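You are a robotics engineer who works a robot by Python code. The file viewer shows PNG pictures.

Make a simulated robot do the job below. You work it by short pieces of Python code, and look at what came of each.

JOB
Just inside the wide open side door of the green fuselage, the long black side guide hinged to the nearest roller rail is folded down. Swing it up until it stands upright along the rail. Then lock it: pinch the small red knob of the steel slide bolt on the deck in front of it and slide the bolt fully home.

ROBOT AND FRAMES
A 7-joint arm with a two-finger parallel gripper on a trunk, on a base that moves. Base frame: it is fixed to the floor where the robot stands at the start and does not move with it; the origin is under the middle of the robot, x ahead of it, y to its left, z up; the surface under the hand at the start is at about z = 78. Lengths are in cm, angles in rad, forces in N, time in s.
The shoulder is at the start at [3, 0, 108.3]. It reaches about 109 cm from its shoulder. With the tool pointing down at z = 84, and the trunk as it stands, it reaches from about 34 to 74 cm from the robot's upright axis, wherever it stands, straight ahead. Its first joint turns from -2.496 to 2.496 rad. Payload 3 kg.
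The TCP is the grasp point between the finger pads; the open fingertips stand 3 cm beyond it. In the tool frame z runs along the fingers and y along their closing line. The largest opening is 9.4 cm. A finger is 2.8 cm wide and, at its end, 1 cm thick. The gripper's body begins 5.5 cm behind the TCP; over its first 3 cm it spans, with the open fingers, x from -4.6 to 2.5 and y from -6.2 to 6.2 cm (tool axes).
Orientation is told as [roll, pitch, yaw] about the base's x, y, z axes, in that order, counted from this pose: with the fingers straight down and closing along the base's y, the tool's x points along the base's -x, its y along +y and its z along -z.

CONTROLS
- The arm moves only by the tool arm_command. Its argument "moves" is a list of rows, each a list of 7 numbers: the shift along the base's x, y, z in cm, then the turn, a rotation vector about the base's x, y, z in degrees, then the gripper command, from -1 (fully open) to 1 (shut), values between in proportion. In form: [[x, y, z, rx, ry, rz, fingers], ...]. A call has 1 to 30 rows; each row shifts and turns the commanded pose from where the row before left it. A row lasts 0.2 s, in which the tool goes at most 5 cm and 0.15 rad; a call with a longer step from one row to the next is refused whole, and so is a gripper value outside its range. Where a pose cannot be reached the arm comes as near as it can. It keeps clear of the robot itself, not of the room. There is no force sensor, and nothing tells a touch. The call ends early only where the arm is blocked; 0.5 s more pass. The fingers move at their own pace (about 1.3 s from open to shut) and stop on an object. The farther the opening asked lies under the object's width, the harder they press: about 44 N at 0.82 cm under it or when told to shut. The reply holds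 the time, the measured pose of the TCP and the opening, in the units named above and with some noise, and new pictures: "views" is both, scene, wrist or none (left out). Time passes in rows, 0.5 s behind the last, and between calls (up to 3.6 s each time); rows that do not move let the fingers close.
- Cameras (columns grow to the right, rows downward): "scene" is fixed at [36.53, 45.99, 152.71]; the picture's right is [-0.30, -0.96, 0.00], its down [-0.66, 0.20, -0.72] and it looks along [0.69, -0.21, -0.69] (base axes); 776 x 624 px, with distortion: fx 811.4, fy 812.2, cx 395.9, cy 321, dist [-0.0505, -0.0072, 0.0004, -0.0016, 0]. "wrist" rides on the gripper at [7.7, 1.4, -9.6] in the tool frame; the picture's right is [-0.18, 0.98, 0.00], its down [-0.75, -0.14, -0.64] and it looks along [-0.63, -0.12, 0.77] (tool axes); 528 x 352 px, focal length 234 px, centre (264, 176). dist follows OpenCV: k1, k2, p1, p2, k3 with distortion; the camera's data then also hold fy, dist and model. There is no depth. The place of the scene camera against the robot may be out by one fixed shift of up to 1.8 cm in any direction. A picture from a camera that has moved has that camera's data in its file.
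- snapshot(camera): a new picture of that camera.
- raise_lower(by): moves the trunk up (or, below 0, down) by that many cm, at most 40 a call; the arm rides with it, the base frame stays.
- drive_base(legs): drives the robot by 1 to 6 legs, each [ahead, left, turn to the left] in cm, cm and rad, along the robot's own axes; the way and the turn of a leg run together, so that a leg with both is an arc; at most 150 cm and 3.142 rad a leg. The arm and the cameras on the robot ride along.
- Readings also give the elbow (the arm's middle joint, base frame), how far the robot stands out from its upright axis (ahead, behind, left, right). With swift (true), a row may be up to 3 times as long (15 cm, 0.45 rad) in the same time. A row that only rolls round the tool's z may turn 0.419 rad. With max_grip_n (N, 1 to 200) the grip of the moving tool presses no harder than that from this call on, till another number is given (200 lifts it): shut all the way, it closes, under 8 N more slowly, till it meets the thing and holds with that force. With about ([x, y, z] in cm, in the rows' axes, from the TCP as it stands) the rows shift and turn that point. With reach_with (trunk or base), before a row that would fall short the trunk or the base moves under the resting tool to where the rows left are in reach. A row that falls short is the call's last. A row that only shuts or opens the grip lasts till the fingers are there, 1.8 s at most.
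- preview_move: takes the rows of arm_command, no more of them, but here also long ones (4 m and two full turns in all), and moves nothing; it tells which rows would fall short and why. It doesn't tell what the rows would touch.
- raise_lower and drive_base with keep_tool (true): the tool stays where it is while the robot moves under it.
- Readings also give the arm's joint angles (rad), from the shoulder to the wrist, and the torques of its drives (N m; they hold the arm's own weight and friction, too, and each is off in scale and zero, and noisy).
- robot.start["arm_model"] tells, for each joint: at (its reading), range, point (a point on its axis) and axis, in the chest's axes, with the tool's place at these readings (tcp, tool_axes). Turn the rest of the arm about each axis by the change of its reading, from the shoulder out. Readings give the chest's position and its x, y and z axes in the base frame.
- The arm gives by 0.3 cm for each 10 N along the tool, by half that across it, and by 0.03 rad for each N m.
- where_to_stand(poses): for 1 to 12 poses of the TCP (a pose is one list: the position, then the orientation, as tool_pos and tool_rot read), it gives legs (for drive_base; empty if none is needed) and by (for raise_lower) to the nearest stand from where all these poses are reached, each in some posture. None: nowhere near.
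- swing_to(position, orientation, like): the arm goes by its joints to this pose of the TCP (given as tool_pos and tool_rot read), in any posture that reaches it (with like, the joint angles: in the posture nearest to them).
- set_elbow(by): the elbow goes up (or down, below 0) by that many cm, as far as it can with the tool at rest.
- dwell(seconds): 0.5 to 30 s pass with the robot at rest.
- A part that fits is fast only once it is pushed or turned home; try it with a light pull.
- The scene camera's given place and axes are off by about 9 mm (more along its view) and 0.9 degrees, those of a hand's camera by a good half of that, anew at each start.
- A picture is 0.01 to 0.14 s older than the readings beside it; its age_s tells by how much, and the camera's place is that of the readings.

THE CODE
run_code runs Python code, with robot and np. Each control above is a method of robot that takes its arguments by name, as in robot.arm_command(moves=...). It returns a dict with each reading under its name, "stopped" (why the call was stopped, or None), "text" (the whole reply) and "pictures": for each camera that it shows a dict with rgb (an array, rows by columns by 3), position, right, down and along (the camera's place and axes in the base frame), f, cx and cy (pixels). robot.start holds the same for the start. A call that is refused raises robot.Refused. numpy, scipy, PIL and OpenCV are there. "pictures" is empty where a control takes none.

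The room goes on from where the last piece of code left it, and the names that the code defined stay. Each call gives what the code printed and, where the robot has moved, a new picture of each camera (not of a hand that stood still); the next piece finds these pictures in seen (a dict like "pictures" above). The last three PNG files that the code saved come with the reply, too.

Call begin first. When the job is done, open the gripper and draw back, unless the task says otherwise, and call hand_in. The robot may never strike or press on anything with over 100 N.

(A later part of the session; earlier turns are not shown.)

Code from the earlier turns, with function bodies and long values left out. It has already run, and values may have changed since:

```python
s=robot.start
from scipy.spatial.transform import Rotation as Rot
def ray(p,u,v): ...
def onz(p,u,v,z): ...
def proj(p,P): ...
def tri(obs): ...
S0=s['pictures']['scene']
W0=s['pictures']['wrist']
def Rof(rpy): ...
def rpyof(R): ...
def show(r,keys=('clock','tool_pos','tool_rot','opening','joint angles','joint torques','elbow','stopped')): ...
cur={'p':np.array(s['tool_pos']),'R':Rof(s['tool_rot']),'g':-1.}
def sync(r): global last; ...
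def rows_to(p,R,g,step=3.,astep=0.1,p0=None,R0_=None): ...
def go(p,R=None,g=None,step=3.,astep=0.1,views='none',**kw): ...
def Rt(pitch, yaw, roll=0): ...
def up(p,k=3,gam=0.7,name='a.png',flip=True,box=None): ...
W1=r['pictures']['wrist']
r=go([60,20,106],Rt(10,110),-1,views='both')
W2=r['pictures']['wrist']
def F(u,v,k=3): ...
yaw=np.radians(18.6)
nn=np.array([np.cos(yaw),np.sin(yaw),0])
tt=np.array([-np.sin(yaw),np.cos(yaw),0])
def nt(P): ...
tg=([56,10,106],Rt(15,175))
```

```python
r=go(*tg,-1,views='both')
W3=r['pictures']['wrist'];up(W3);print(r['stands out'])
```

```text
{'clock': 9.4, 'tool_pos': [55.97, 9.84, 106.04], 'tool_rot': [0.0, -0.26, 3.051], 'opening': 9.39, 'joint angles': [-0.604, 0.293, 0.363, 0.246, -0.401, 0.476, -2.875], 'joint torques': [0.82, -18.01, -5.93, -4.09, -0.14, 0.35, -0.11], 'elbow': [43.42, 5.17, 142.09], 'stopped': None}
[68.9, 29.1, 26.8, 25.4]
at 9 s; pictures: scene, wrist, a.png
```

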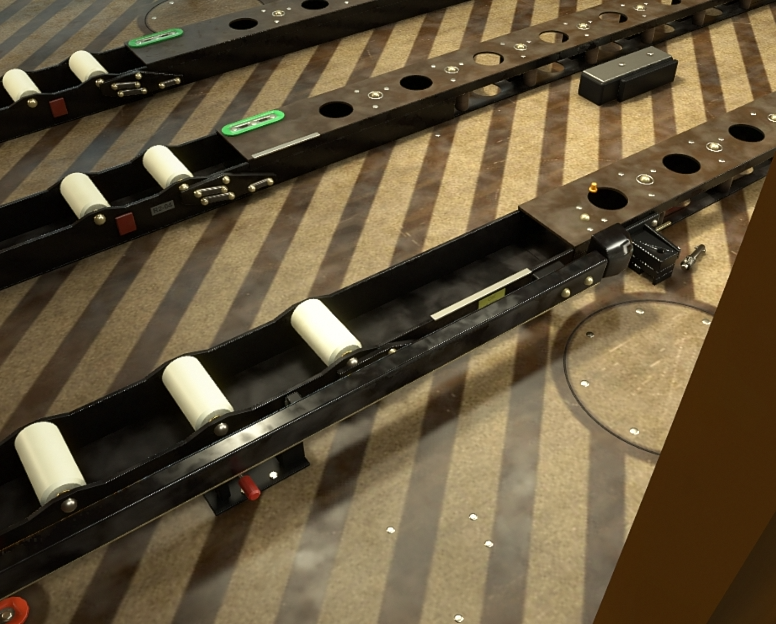

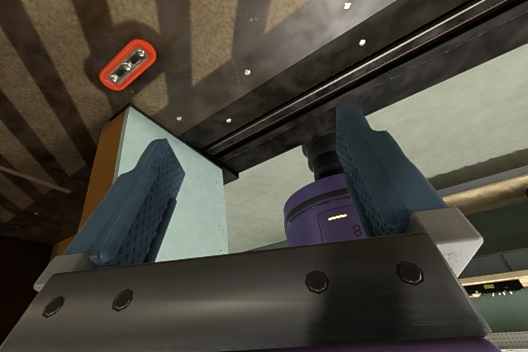

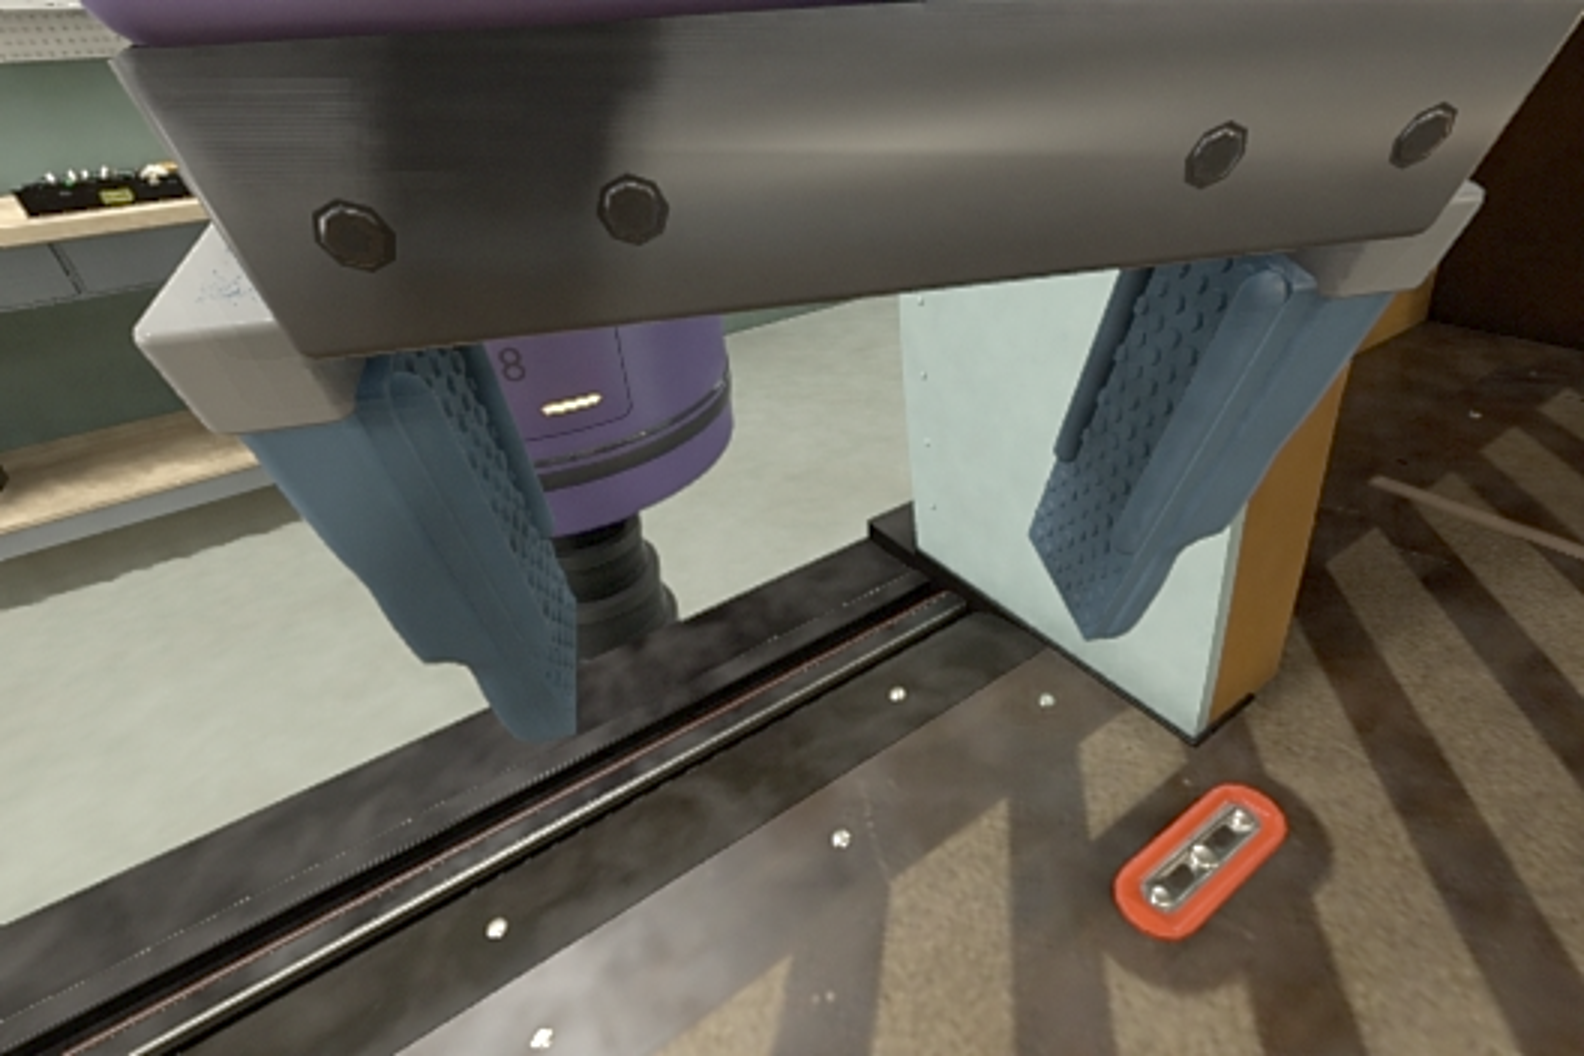

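```python
def closest_axis(p,u,v):
    o,d=ray(p,u,v); t=-(o[:2]@d[:2])/(d[:2]@d[:2]); P=o+t*d; return np.hypot(*P[:2]),P
for uv in [(732,420),(724,320),(640,530),(658,560),(677,610)]: print(uv,closest_axis(W3,*F(*uv)))
def hitcyl(p,u,v,R):
    o,d=ray(p,u,v);a=d[:2]@d[:2];b=2*o[:2]@d[:2];c=o[:2]@o[:2]-R*R
    t=(-b-np.sqrt(b*b-4*a*c))/2/a;return o+t*d
for R in (14,15,16,17): print(R,hitcyl(W3,*F(555,537),R),hitcyl(W3,*F(650,508),R))
for n,uv in dict(jamb_in=(1197,745),jamb_out=(918,553),sill=(868,540),sill2=(0,925),s3=(680,622)).items():
    P=onz(W3,*F(*uv),78);print(n,P,nt(P))
for pitch in (20,30,40,50,60):
  for P in ([88,45,81],[92,35,85]):
    w=robot.where_to_stand(poses=[list(P)+list(rpyof(Rt(pitch,18.6)))]);print(pitch,P,w['legs'],w['by'])
```

```text
(732, 420) (np.float64(17.508763564024537), array([ 2.7 , 17.3 , 81.69]))
(724, 320) (np.float64(17.722734390853557), array([ 2.79, 17.5 , 91.85]))
(640, 530) (np.float64(6.2328539159208125), array([-0.12,  6.23, 68.82]))
(658, 560) (np.float64(7.524254598817204), array([ 0.01,  7.52, 64.36]))
(677, 610) (np.float64(8.598822078729999), array([ 0.15,  8.6 , 56.49]))
14 [13.99 -0.49 79.26] [11.69  7.7  78.93]
15 [15.   -0.34 79.92] [12.87  7.7  79.68]
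16 [16.   -0.18 80.58] [14.03  7.69 80.41]
17 [17.   -0.03 81.24] [15.16  7.69 81.13]
jamb_in [46.46 35.87 78.  ] [55.47 19.17 78.  ]
jamb_out [24.31 28.03 78.  ] [31.98 18.81 78.  ]
sill [21.33 24.82 78.  ] [28.13 16.72 78.  ]
sill2 [ 37.86 -28.21  78.  ] [ 26.88 -38.81  78.  ]
s3 [26.37  8.2  78.  ] [27.6  -0.64 78.  ]
20 [88, 45, 81] None None
20 [92, 35, 85] None None
30 [88, 45, 81] None None
30 [92, 35, 85] [[15.0, 0.0, 0.0]] 0.0
40 [88, 45, 81] [[15.0, 0.0, 0.0]] 0.0
40 [92, 35, 85] [[15.0, 0.0, 0.0]] 0.0
50 [88, 45, 81] [[15.0, 0.0, 0.0]] 0.0
50 [92, 35, 85] [[7.5, 7.5, 0.0]] 0.0
60 [88, 45, 81] [[15.0, 0.0, 0.0]] 0.0
60 [92, 35, 85] [[7.5, 7.5, 0.0]] 0.0
at 9 s; pictures: scene, wrist
```

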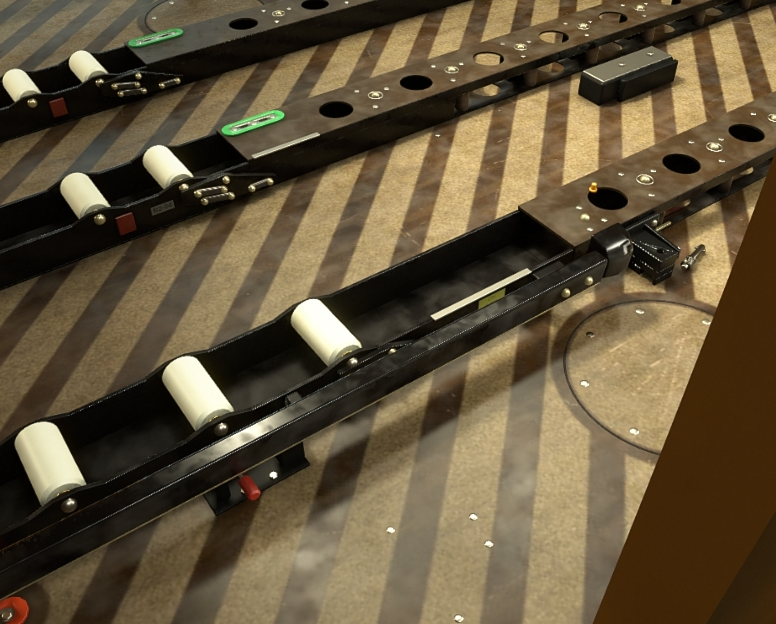

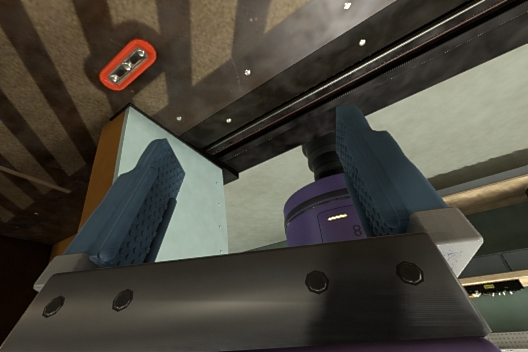

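```python
AM=s['arm_model']
def fk(q,cp,ca):
    T=np.eye(4);pts=[]
    for i in range(7):
        a=np.array(AM['axis'][i]);p=np.array(AM['point'][i])
        pts.append((T@np.r_[p,1])[:3])
        Rm=Rot.from_rotvec(a*(q[i]-AM['at'][i])).as_matrix()
        M=np.eye(4);M[:3,:3]=Rm;M[:3,3]=p-Rm@p;T=T@M
    pts.append((T@np.r_[AM['tcp'],1])[:3])
    C=np.array(ca).T
    return np.array(pts)@C.T+np.array(cp),C@T[:3,:3]@np.array(AM['tool_axes']).T
def armpts(r):
    pts,Rm=fk(r['joint angles'],r['chest position'],r['chest axes'])
    return np.array([nt(p) for p in pts])
pts,Rm=fk(r['joint angles'],r['chest position'],r['chest axes']);print(pts,r['tool_pos'],rpyof(Rm),r['tool_rot'])
r=go([60,8,104],Rt(10,90),-1)
r=go([62,10,102],Rt(35,18.6),-1,views='both')
W4=r['pictures']['wrist'];up(W4);print(armpts(r))
```

```text
[[  2.97  -0.16 108.3 ]
 [  8.11   3.36 128.74]
 [ 16.75   9.32 137.44]
 [ 42.42   8.16 140.16]
 [ 48.61   9.38 137.59]
 [ 62.35  12.62 124.87]
 [ 60.85  12.77 119.06]
 [ 57.48  13.13 105.99]] [55.97, 9.84, 106.04] [-0.   -0.25  3.05] [0.0, -0.26, 3.051]
{'clock': 12.8, 'tool_pos': [60.29, 7.88, 103.85], 'tool_rot': [-0.001, -0.177, 1.576], 'opening': 9.39, 'joint angles': [-0.651, 0.265, 0.504, 0.267, -0.52, 0.361, -1.492], 'joint torques': [1.4, -16.68, -8.32, -4.34, -0.02, 0.22, -0.25], 'elbow': [41.85, -0.05, 140.52], 'stopped': None}
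{'clock': 16.2, 'tool_pos': [61.99, 10.24, 101.96], 'tool_rot': [-0.001, -0.605, 0.323], 'opening': 9.39, 'joint angles': [-0.164, 0.243, 0.084, 0.501, -0.258, -0.063, -0.04], 'joint torques': [1.84, -18.05, -2.38, -3.82, -0.41, -0.35, -0.2], 'elbow': [39.81, 2.77, 141.75], 'stopped': None}
[[  2.86  -1.09 108.61]
 [  9.02  -2.11 129.04]
 [ 17.98  -3.58 139.22]
 [ 40.58 -11.22 149.13]
 [ 43.36 -11.18 142.91]
 [ 44.73 -10.79 123.96]
 [ 48.16 -10.81 119.04]
 [ 55.89 -10.84 107.97]]
at 16 s; pictures: scene, wrist, a.png
```

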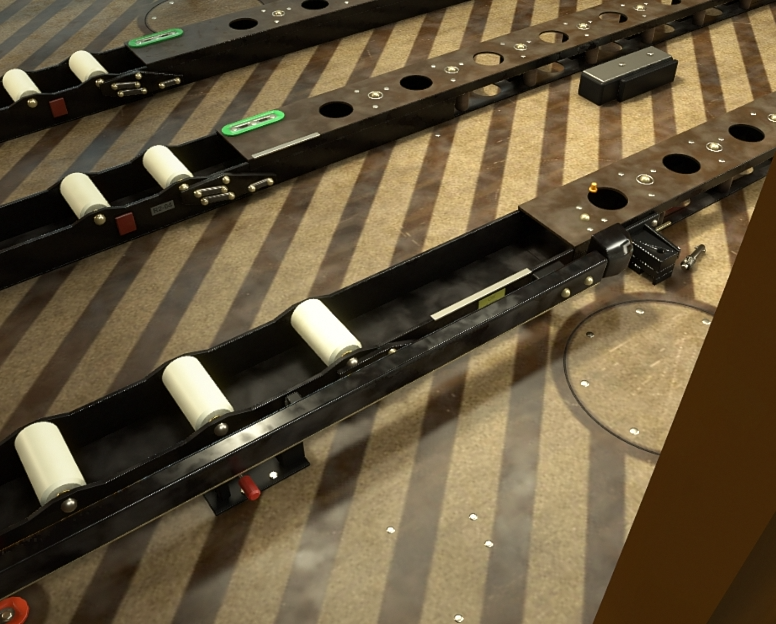

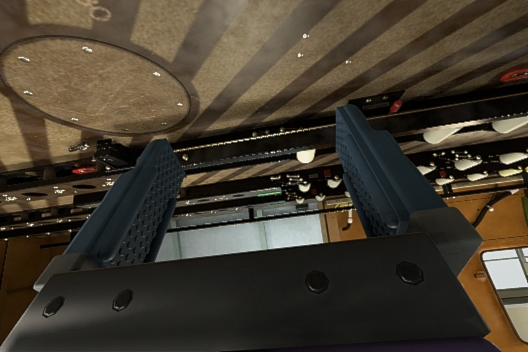

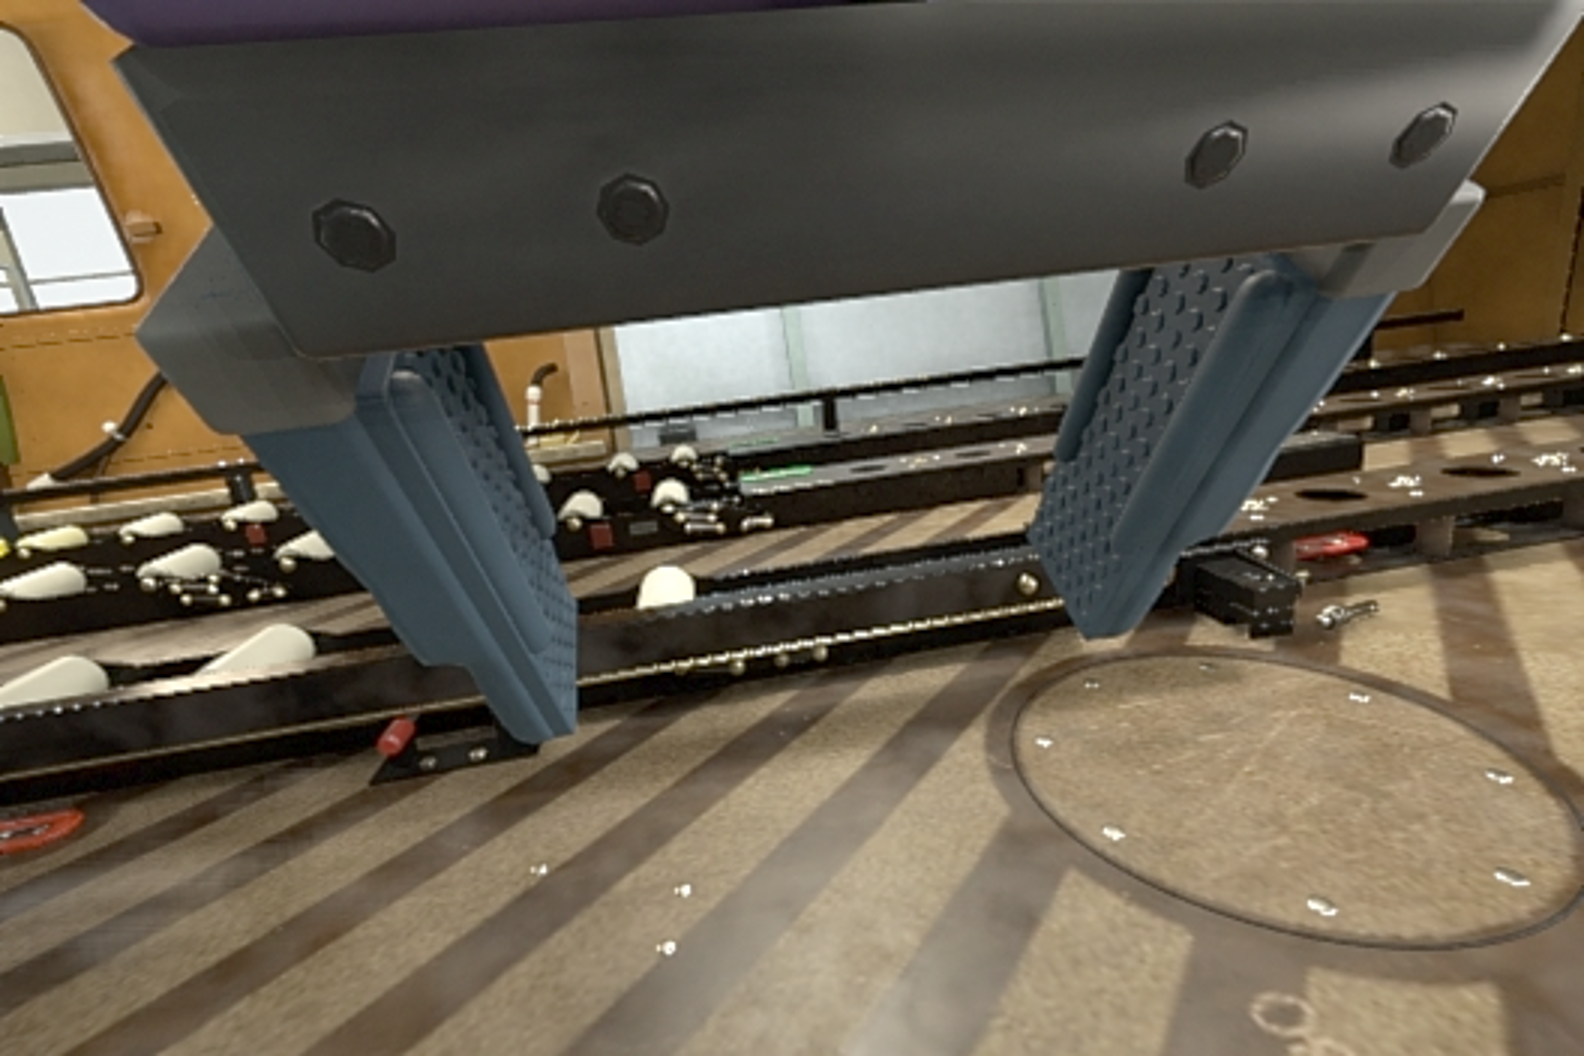

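```python
r=robot.drive_base(legs=[[14,0,0]]);sync(r);print(r['text'])
```

```text
clock: 18.0
tool_pos: [75.98, 10.19, 101.99]
tool_rot: [-0.002, -0.606, 0.326]
opening: 9.39
joint angles: [-0.164, 0.243, 0.084, 0.503, -0.258, -0.063, -0.042]
joint torques: [1.73, -16.86, -2.09, -4.08, -0.27, -0.54, -0.2]
elbow: [54.26, 2.31, 142.07]
trunk travel left (down, up): [-17.8, 21.2]
robot x, y, heading: [14.3, 0.16, 0.006]
stands out: [66.3, 28.3, 26.7, 25.5]
chest position: [14.37, 0.08, 117.1]
chest axes: [[1.0, 0.0013, -0.002], [-0.0013, 1.0, -0.0008], [0.002, 0.0008, 1.0]]
at 18 s; pictures: scene, wrist
```

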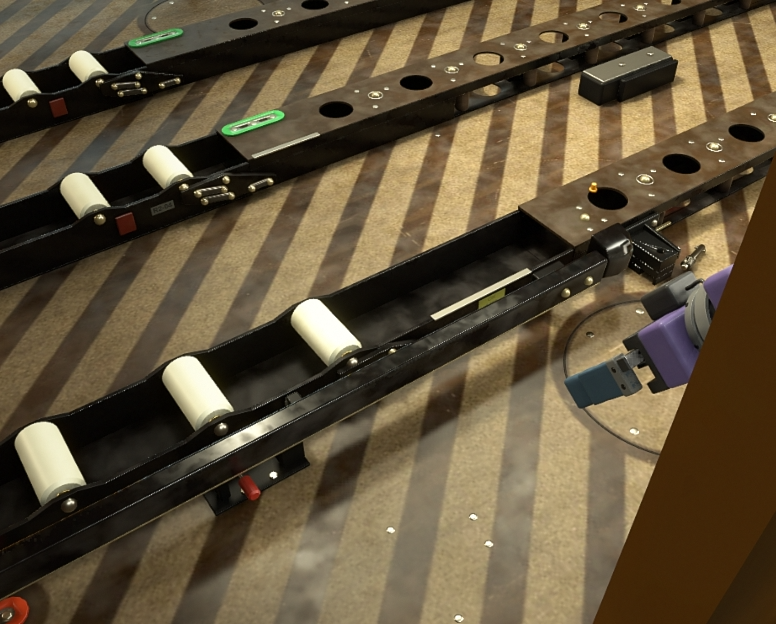

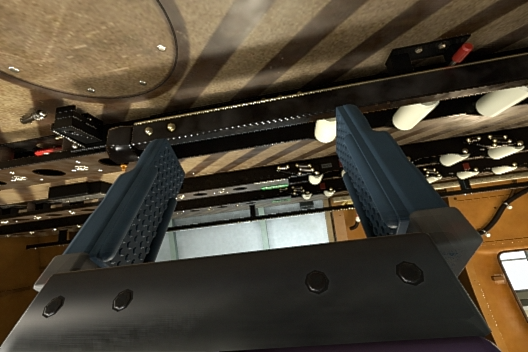

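```python
def W(n,t,z): return n*nn+t*tt+np.array([0,0,z])
YAW=18.6
Ws=[W0,W1,W2,W3,W4,robot.snapshot(camera='wrist')['pictures']['wrist']]
r=go(W(86,9,90),Rt(35,YAW),-1,views='both');print(nt(np.array(r['elbow'])))
W6=r['pictures']['wrist'];up(W6,gam=.55)
```

```text
{'clock': 21.1, 'tool_pos': [78.76, 36.2, 90.0], 'tool_rot': [-0.003, -0.605, 0.329], 'opening': 9.39, 'joint angles': [0.105, 0.428, -0.541, 0.236, -0.408, 0.103, 1.056], 'joint torques': [1.93, -15.71, 2.25, -5.62, -0.52, 0.36, -0.19], 'elbow': [53.43, 21.89, 125.49], 'stopped': None}
[ 57.62   3.7  125.49]
at 21 s; pictures: scene, wrist, a.png
```

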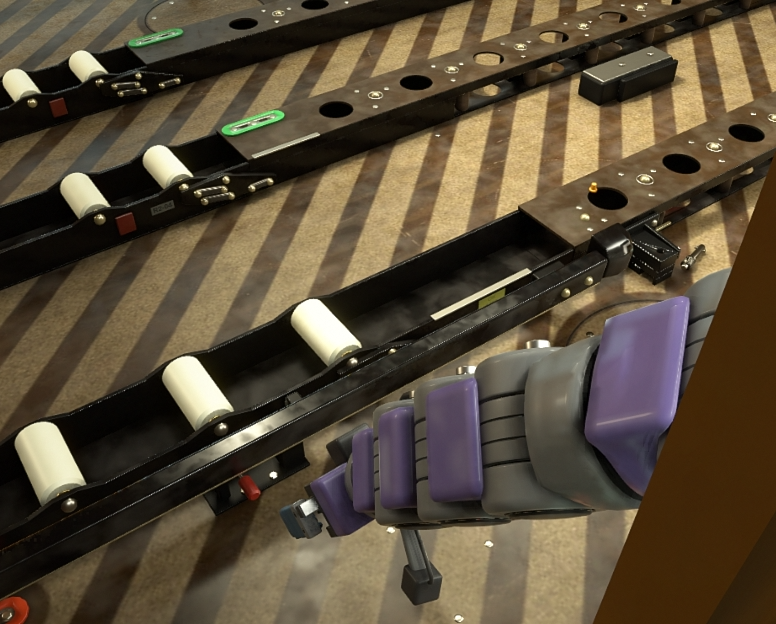

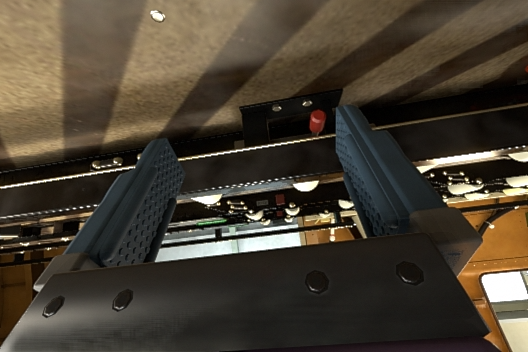

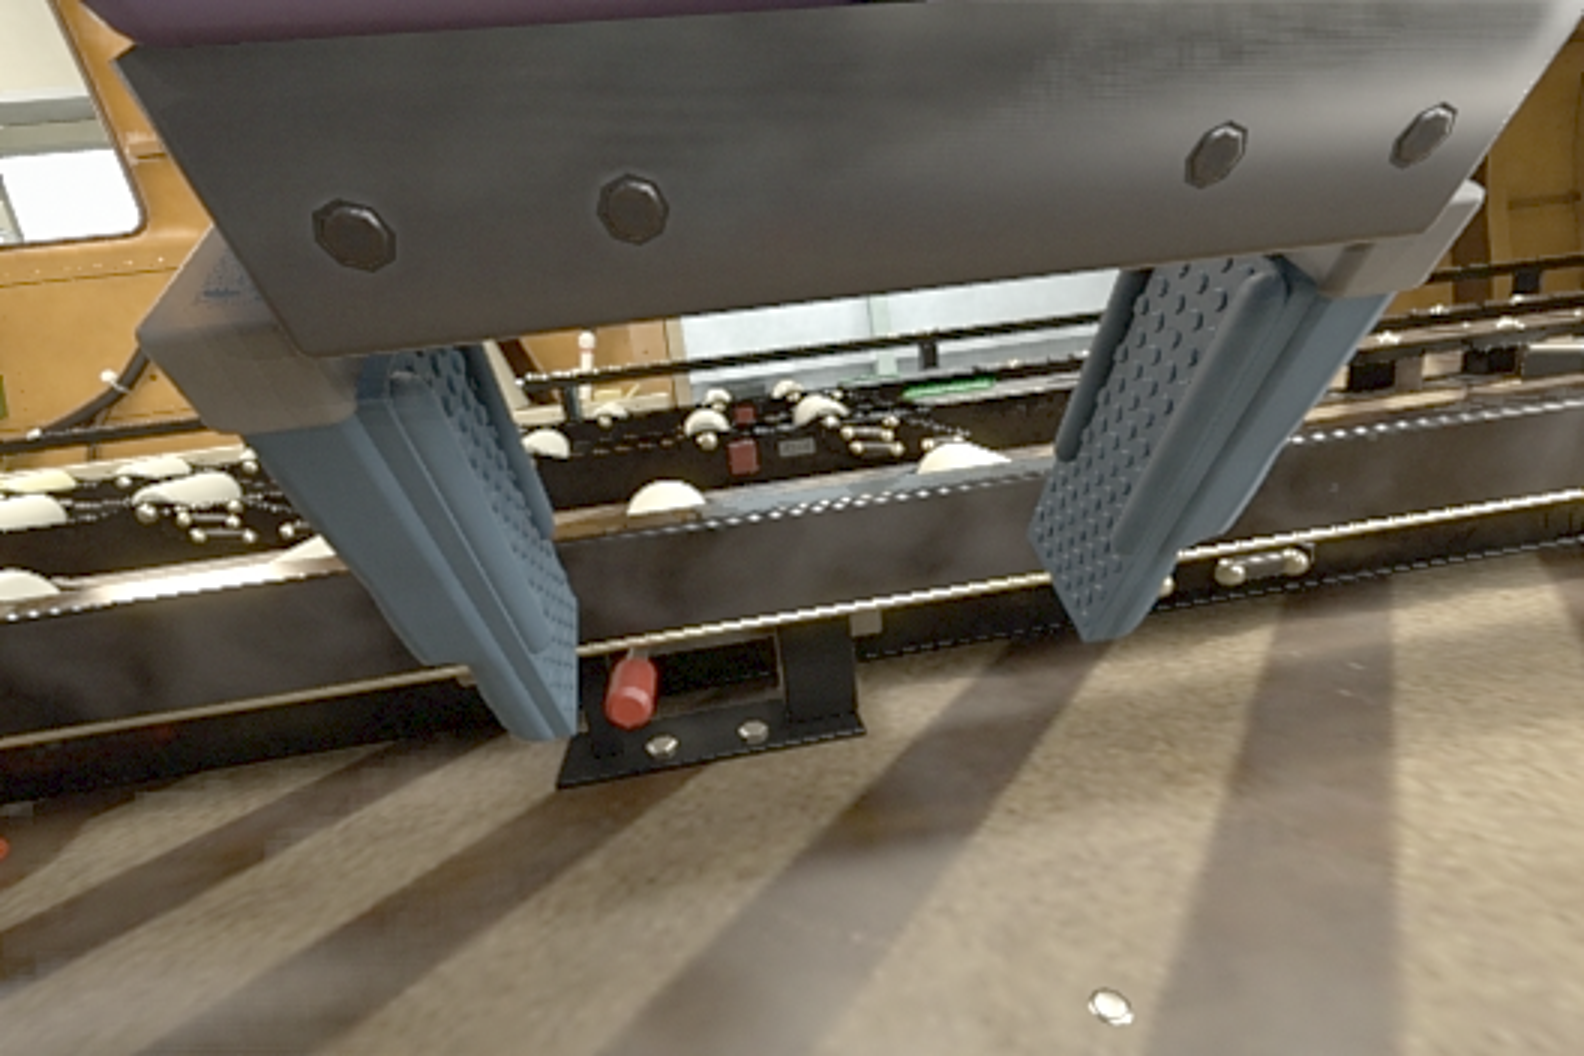

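```python
r=robot.set_elbow(by=5);sync(r);show(r);print(nt(np.array(r['elbow'])))
r=go(W(91,7,84),Rt(48,YAW),-1,views='both',step=2);print(nt(np.array(r['elbow'])))
W7=r['pictures']['wrist'];up(W7,gam=.5)
```

```text
{'clock': 22.8, 'tool_pos': [78.8, 36.2, 90.03], 'tool_rot': [-0.001, -0.616, 0.325], 'opening': 9.39, 'joint angles': [-0.284, 0.414, -0.265, 0.314, -1.187, 0.045, 1.665], 'joint torques': [0.49, -21.11, 0.27, -4.61, -0.3, 0.19, -0.23], 'elbow': [54.44, 24.8, 127.87], 'stopped': None}
[ 59.51   6.14 127.87]
{'clock': 24.0, 'tool_pos': [83.77, 35.59, 83.91], 'tool_rot': [0.004, -0.824, 0.322], 'opening': 9.39, 'joint angles': [0.227, 0.565, -0.525, 0.173, -1.525, 0.147, 1.791], 'joint torques': [1.24, -16.69, -2.55, -4.32, -0.94, 0.22, -0.07], 'elbow': [56.18, 17.64, 115.82], 'stopped': None}
[ 58.87  -1.2  115.82]
at 24 s; pictures: scene, wrist, a.png
```

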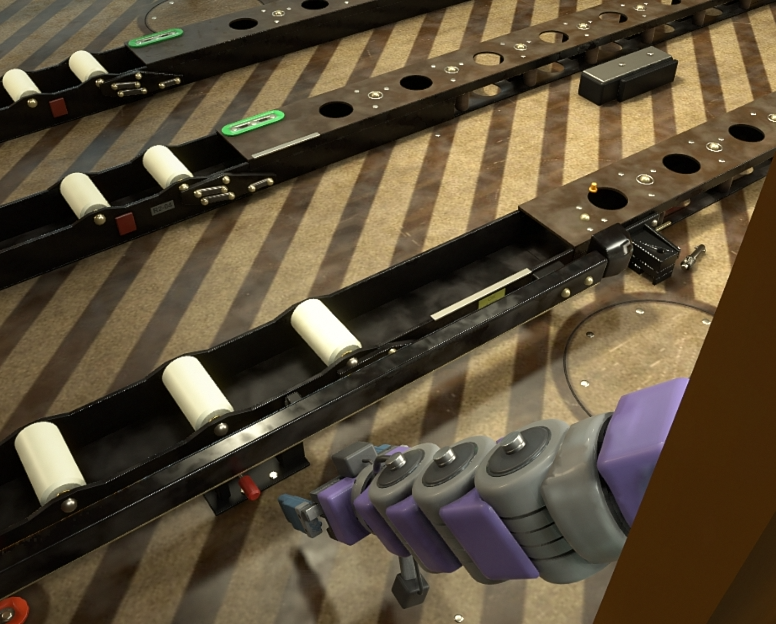

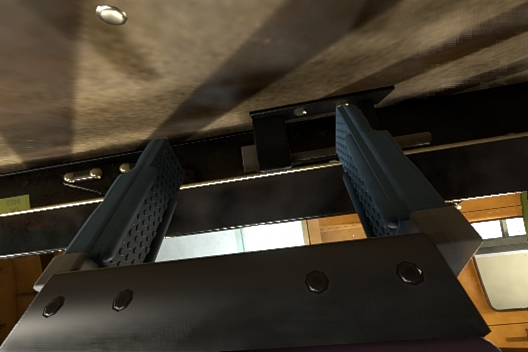

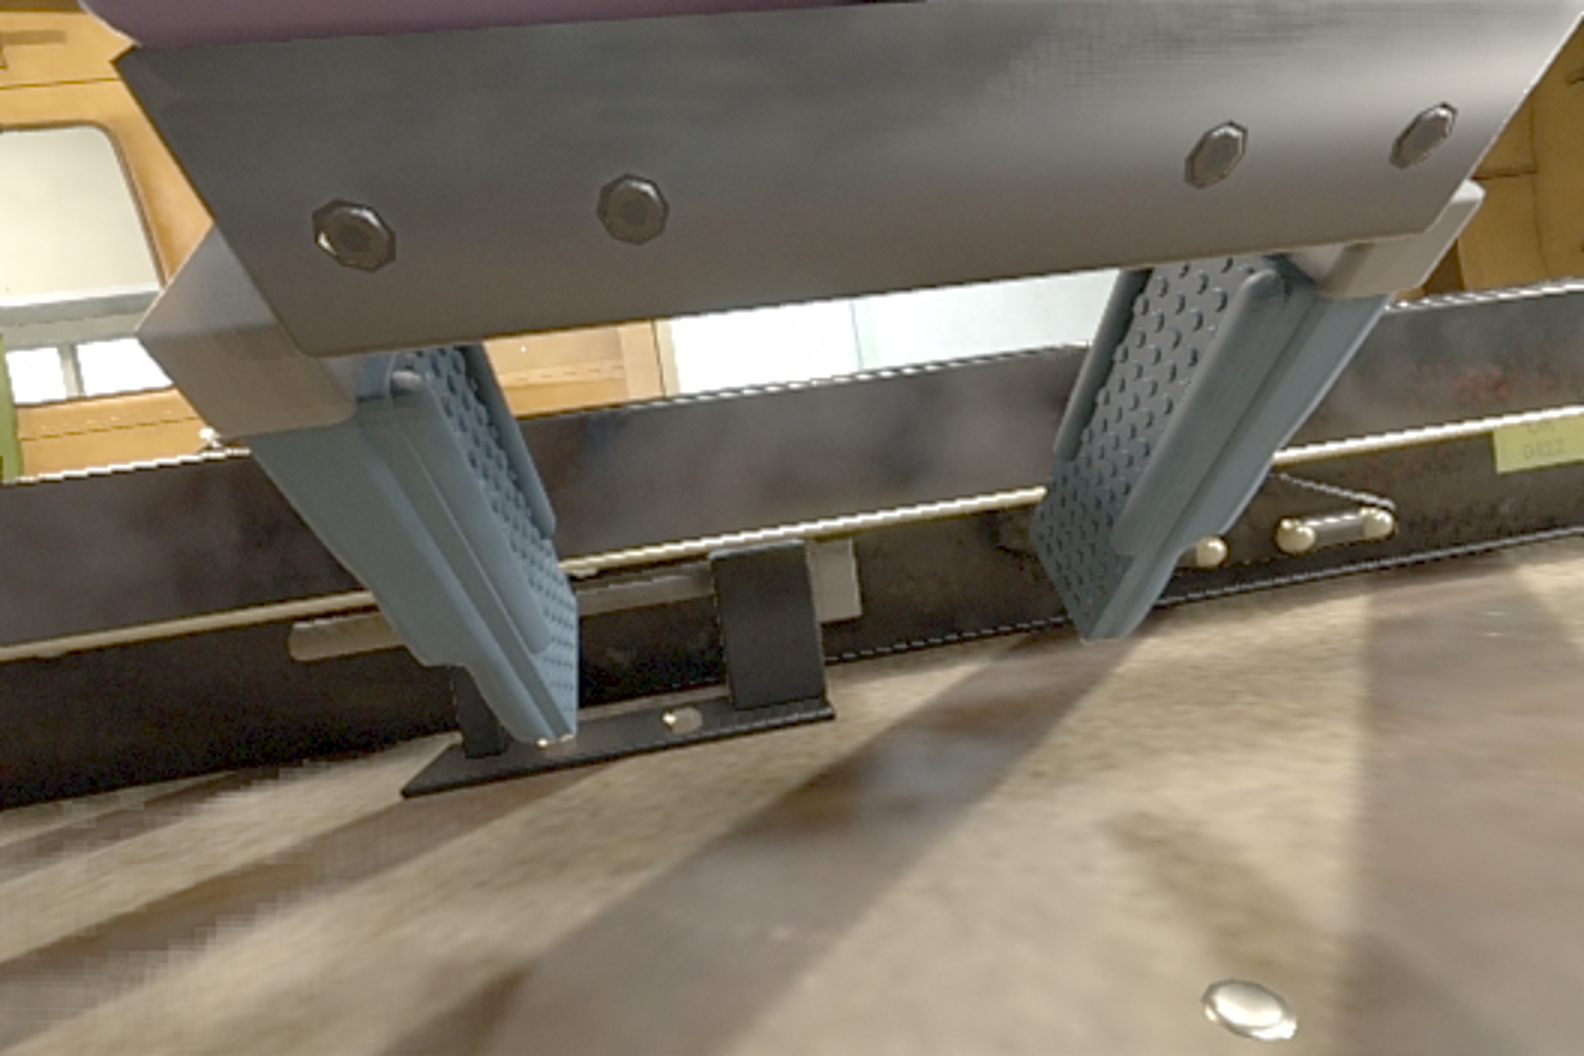

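```python
print(r['trunk travel left (down, up)'],r['chest position'],r['robot x, y, heading'])
r=go(W(88,0,98),Rt(48,YAW),-1,step=3);print(nt(np.array(r['elbow'])),r['trunk travel left (down, up)'])
rows=rows_to(cur['p'],Rt(50,YAW,-90),-1,astep=0.14)
rows+=rows_to(cur['p'],Rt(50,YAW,-180),-1,astep=0.14,R0_=Rt(50,YAW,-90))
print(robot.preview_move(moves=rows)['text'])
print(Rt(50,YAW,-90))
```

```text
[-18.1, 20.9] [14.33, 0.2, 117.02] [14.3, 0.17, 0.006]
{'clock': 27.7, 'tool_pos': [83.56, 28.13, 97.99], 'tool_rot': [-0.013, -0.84, 0.323], 'opening': 9.39, 'joint angles': [-0.391, 0.356, -0.045, 0.4, -2.883, 0.124, 3.032], 'joint torques': [1.21, -22.85, 1.01, -0.93, -1.03, 1.98, 0.07], 'elbow': [56.07, 18.51, 133.48], 'stopped': None}
[ 59.05  -0.34 133.48] [-18.1, 20.9]
every row is in reach
[[ 0.32 -0.61  0.73]
 [-0.95 -0.21  0.24]
 [-0.   -0.77 -0.64]]
at 28 s; pictures: scene, wrist
```

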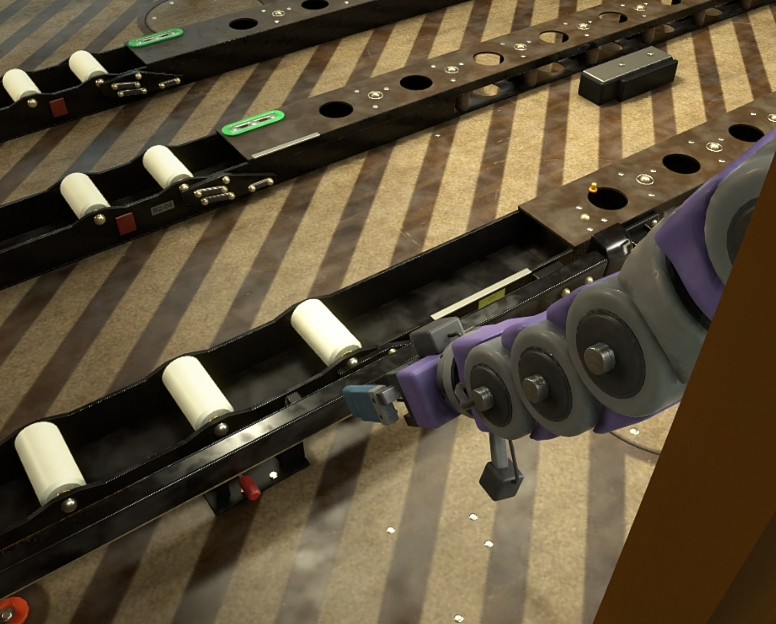

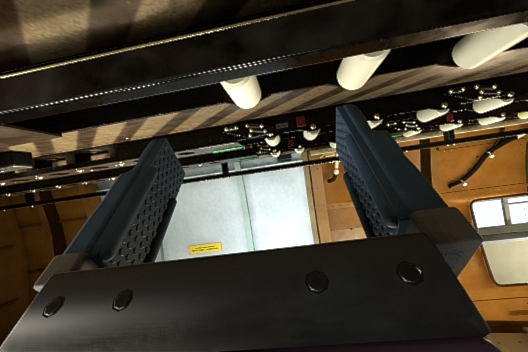

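```python
def st(r):
    print('tcp',nt(np.array(r['tool_pos'])),'elbow',nt(np.array(r['elbow'])),'trunk',r['trunk travel left (down, up)'])
r=go(W(85,-6,104),Rt(45,YAW,-30),-1);st(r)
r=robot.swing_to(position=list(W(85,-8,104)),orientation=list(rpyof(Rt(30,YAW,-90))),like=[-0.25,0.3,0,0.3,0,0.1,-1.5]);sync(r);show(r);st(r)
```

```text
{'clock': 28.3, 'tool_pos': [83.68, 27.69, 98.36], 'tool_rot': [-0.064, -0.836, 0.389], 'opening': 9.39, 'joint angles': [-0.375, 0.351, -0.056, 0.403, -2.89, 0.122, 3.005], 'joint torques': [0.97, -21.37, -1.26, -4.0, -0.24, 1.02, -0.13], 'elbow': [55.97, 18.31, 134.11], 'stopped': None}
tcp [88.14 -0.45 98.36] elbow [ 58.89  -0.5  134.11] trunk [-17.7, 21.3]
{'clock': 34.3, 'tool_pos': [83.12, 19.58, 103.93], 'tool_rot': [-0.518, 0.002, 1.894], 'opening': 9.39, 'joint angles': [-0.358, 0.302, 0.082, 0.363, -0.166, 0.087, -1.543], 'joint torques': [1.08, -20.57, -2.66, -4.8, -0.4, -0.51, -0.1], 'elbow': [57.47, 10.55, 141.29], 'stopped': None}
tcp [ 85.02  -7.95 103.93] elbow [ 57.83  -8.33 141.29] trunk [-18.5, 20.5]
at 34 s; pictures: scene, wrist
```

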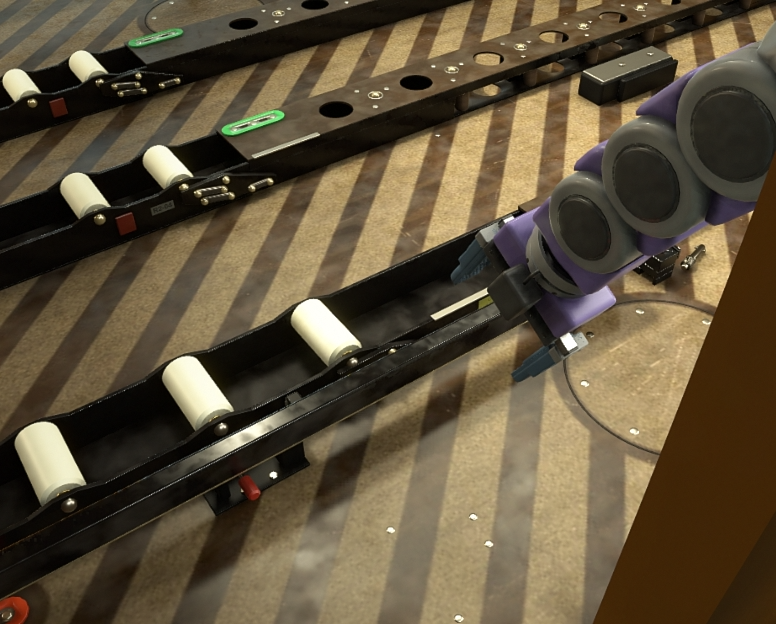

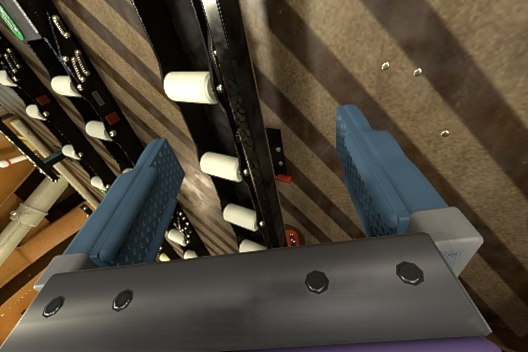

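```python
Ws+= [W6,W7,robot.snapshot(camera='wrist')['pictures']['wrist']]
def go(p,R=None,g=None,step=3.,astep=0.1,views='none',**kw):
    R=cur['R'] if R is None else R
    g=cur['g'] if g is None else g
    rows=rows_to(p,R,g,step,astep)
    cur['g']=g
    for i in range(0,len(rows),30):
        a=dict(moves=rows[i:i+30],**kw)
        if views!='none' and i+30>=len(rows): a['views']=views
        r=robot.arm_command(**a)
        if r['stopped']: break
    sync(r);show(r,('tool_rot','opening','joint angles','joint torques','stopped'));st(r)
    e=np.linalg.norm(cur['p']-p);ea=np.linalg.norm(Rot.from_matrix(R@cur['R'].T).as_rotvec())
    if e>0.6 or ea>0.03: print('!!! OFF',e,ea,r['text'][-400:])
    return r
print(robot.preview_move(moves=rows_to(W(101,-34,99),Rt(45,YAW,-90),-1))['text'])
```

```text
would fall short: row 11 (row 11: the arm can't take that pose from this posture; short by 1.0 cm and 0.017 rad; no clear posture reaches the last pose from here; it does with the base 10.0 cm ahead and 0.0 to the left; it does with the tool turned by [0.087, -0.244, 0.0] rad about the base axes; with reach_with the robot looks for a place from which the rows are in reach)
at 34 s; pictures: scene, wrist
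```

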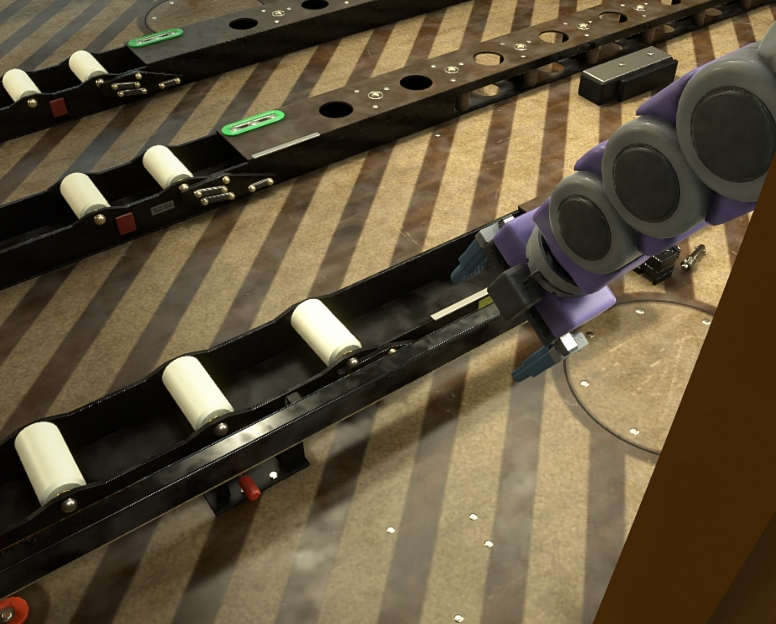

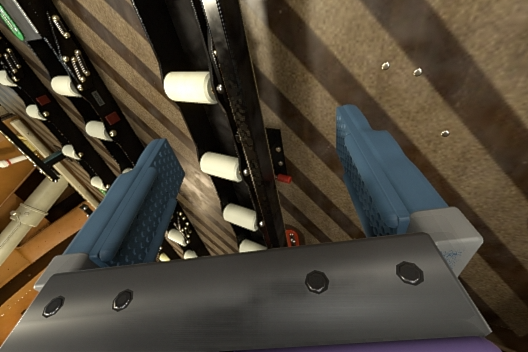

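```python
tg=(W(100,-30,99),Rt(52,5,-150))
pv=robot.preview_move(moves=rows_to(*tg,-1))['text'];print(pv)
if 'every row' in pv:
    r=go(*tg,-1,views='both');W9=r['pictures']['wrist'];Ws.append(W9);up(W9,gam=.5,flip=False)
```

```text
every row is in reach
{'tool_rot': [-0.57, 0.746, 2.482], 'opening': 9.39, 'joint angles': [0.173, 0.496, -0.138, 0.145, 0.058, 0.056, -2.648], 'joint torques': [1.25, -24.41, -1.36, -5.7, -0.23, -0.71, -0.16], 'stopped': None}
tcp [ 99.76 -29.97  99.03] elbow [ 62.78 -21.12 125.14] trunk [-17.8, 21.2]
at 37 s; pictures: scene, wrist, a.png
```

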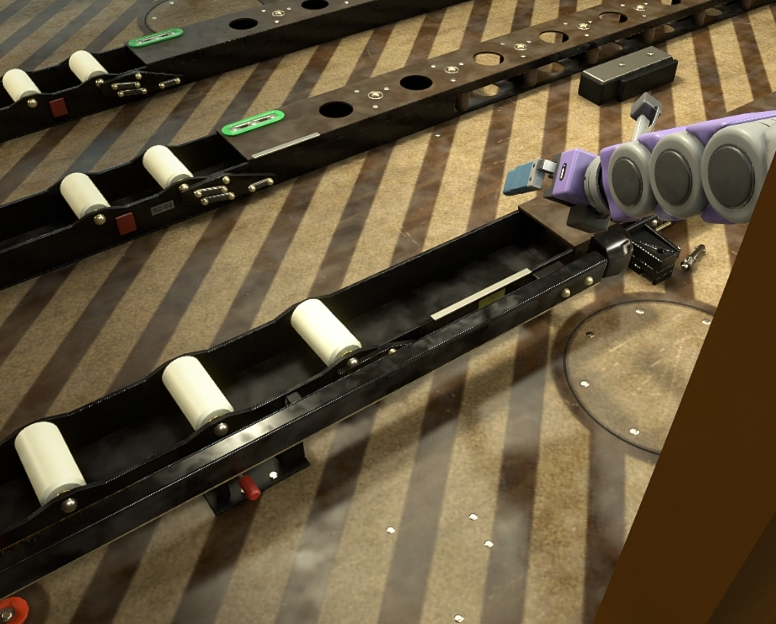

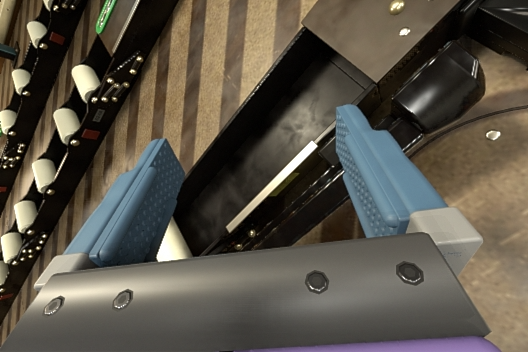

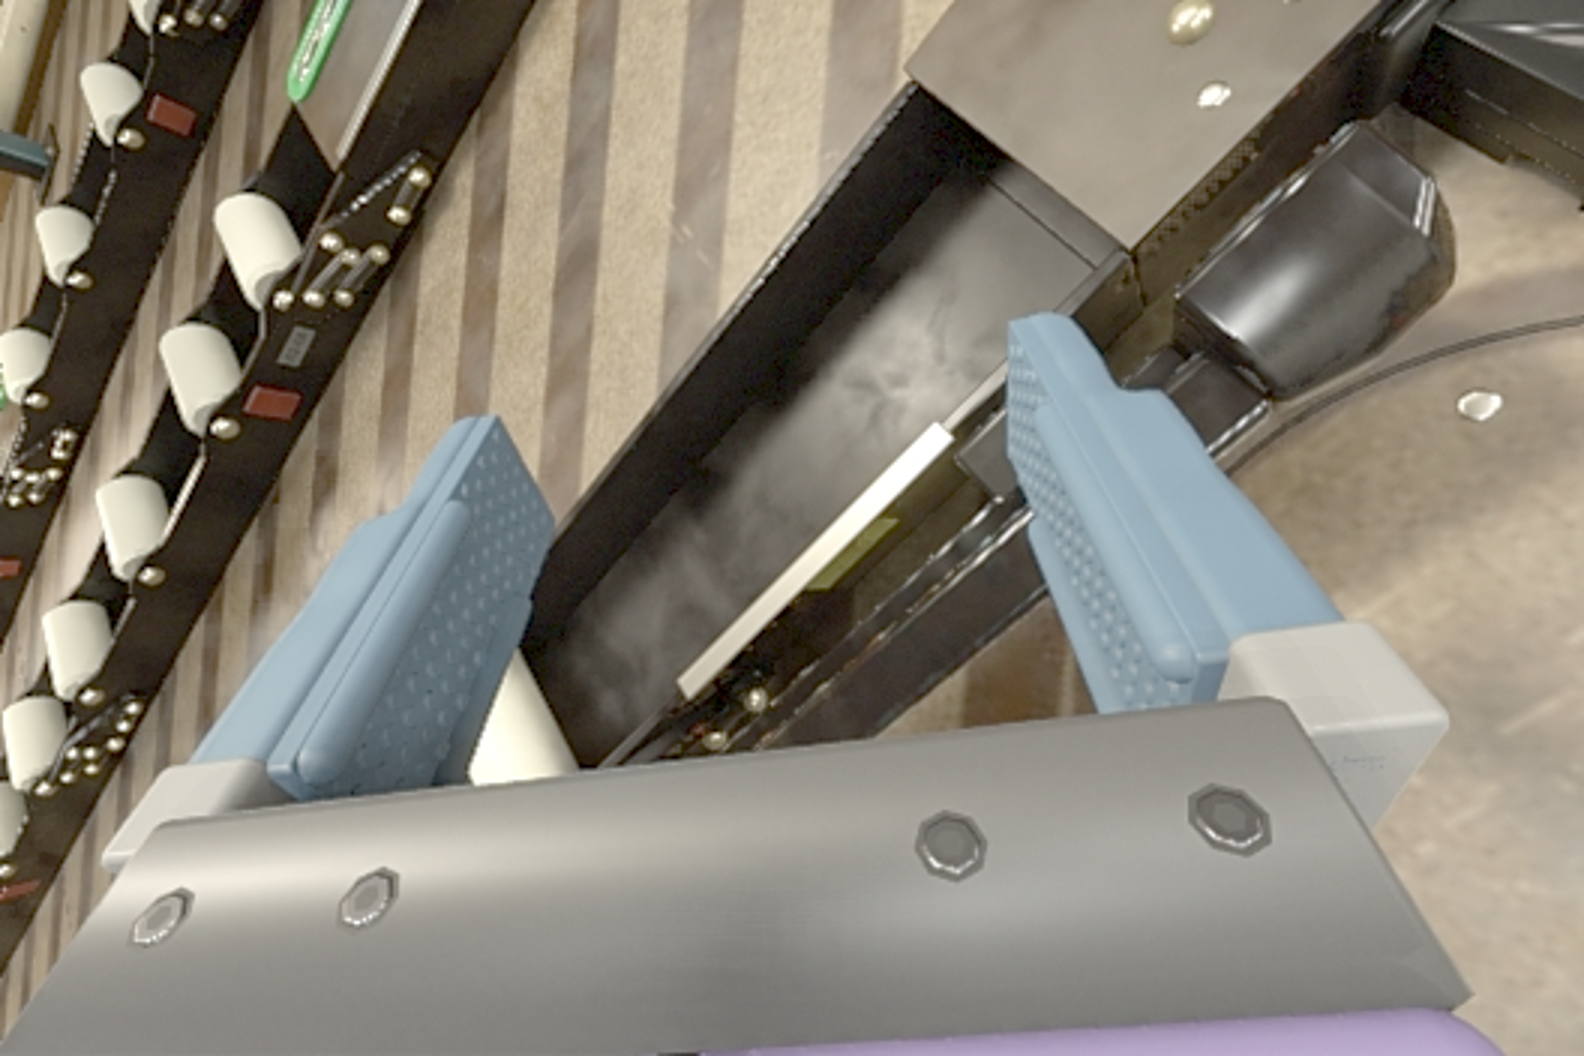

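```python
tg=(W(100,-19,95),Rt(55,12,-160))
pv=robot.preview_move(moves=rows_to(*tg,-1))['text'];print(pv)
if 'every row' in pv:
    r=go(*tg,-1,views='both');W10=r['pictures']['wrist'];Ws.append(W10);up(W10,gam=.5,flip=False)
tg=(W(100,8,95),Rt(55,24,-160))
pv=robot.preview_move(moves=rows_to(*tg,-1))['text'];print(pv)
if 'every row' in pv:
    r=go(*tg,-1,views='both');W11=r['pictures']['wrist'];Ws.append(W11);up(W11,gam=.5,flip=False,name='b.png')
```

```text
every row is in reach
{'tool_rot': [-0.454, 0.88, 2.786], 'opening': 9.39, 'joint angles': [-0.028, 0.492, -0.089, 0.204, -0.091, -0.04, -2.69], 'joint torques': [0.79, -22.81, -2.4, -5.12, -0.21, -0.74, -0.12], 'stopped': None}
tcp [100.21 -19.16  94.89] elbow [ 63.53 -14.61 123.38] trunk [-17.8, 21.2]
every row is in reach
{'tool_rot': [-0.448, 0.877, 2.991], 'opening': 9.39, 'joint angles': [-0.806, 0.506, 0.216, 0.183, -0.244, -0.024, -2.588], 'joint torques': [-0.24, -23.48, -2.42, -6.03, -0.16, -0.59, -0.1], 'stopped': None}
tcp [99.81  8.24 95.04] elbow [ 62.77   5.21 123.27] trunk [-17.8, 21.2]
at 41 s; pictures: scene, wrist, a.png, b.png
```

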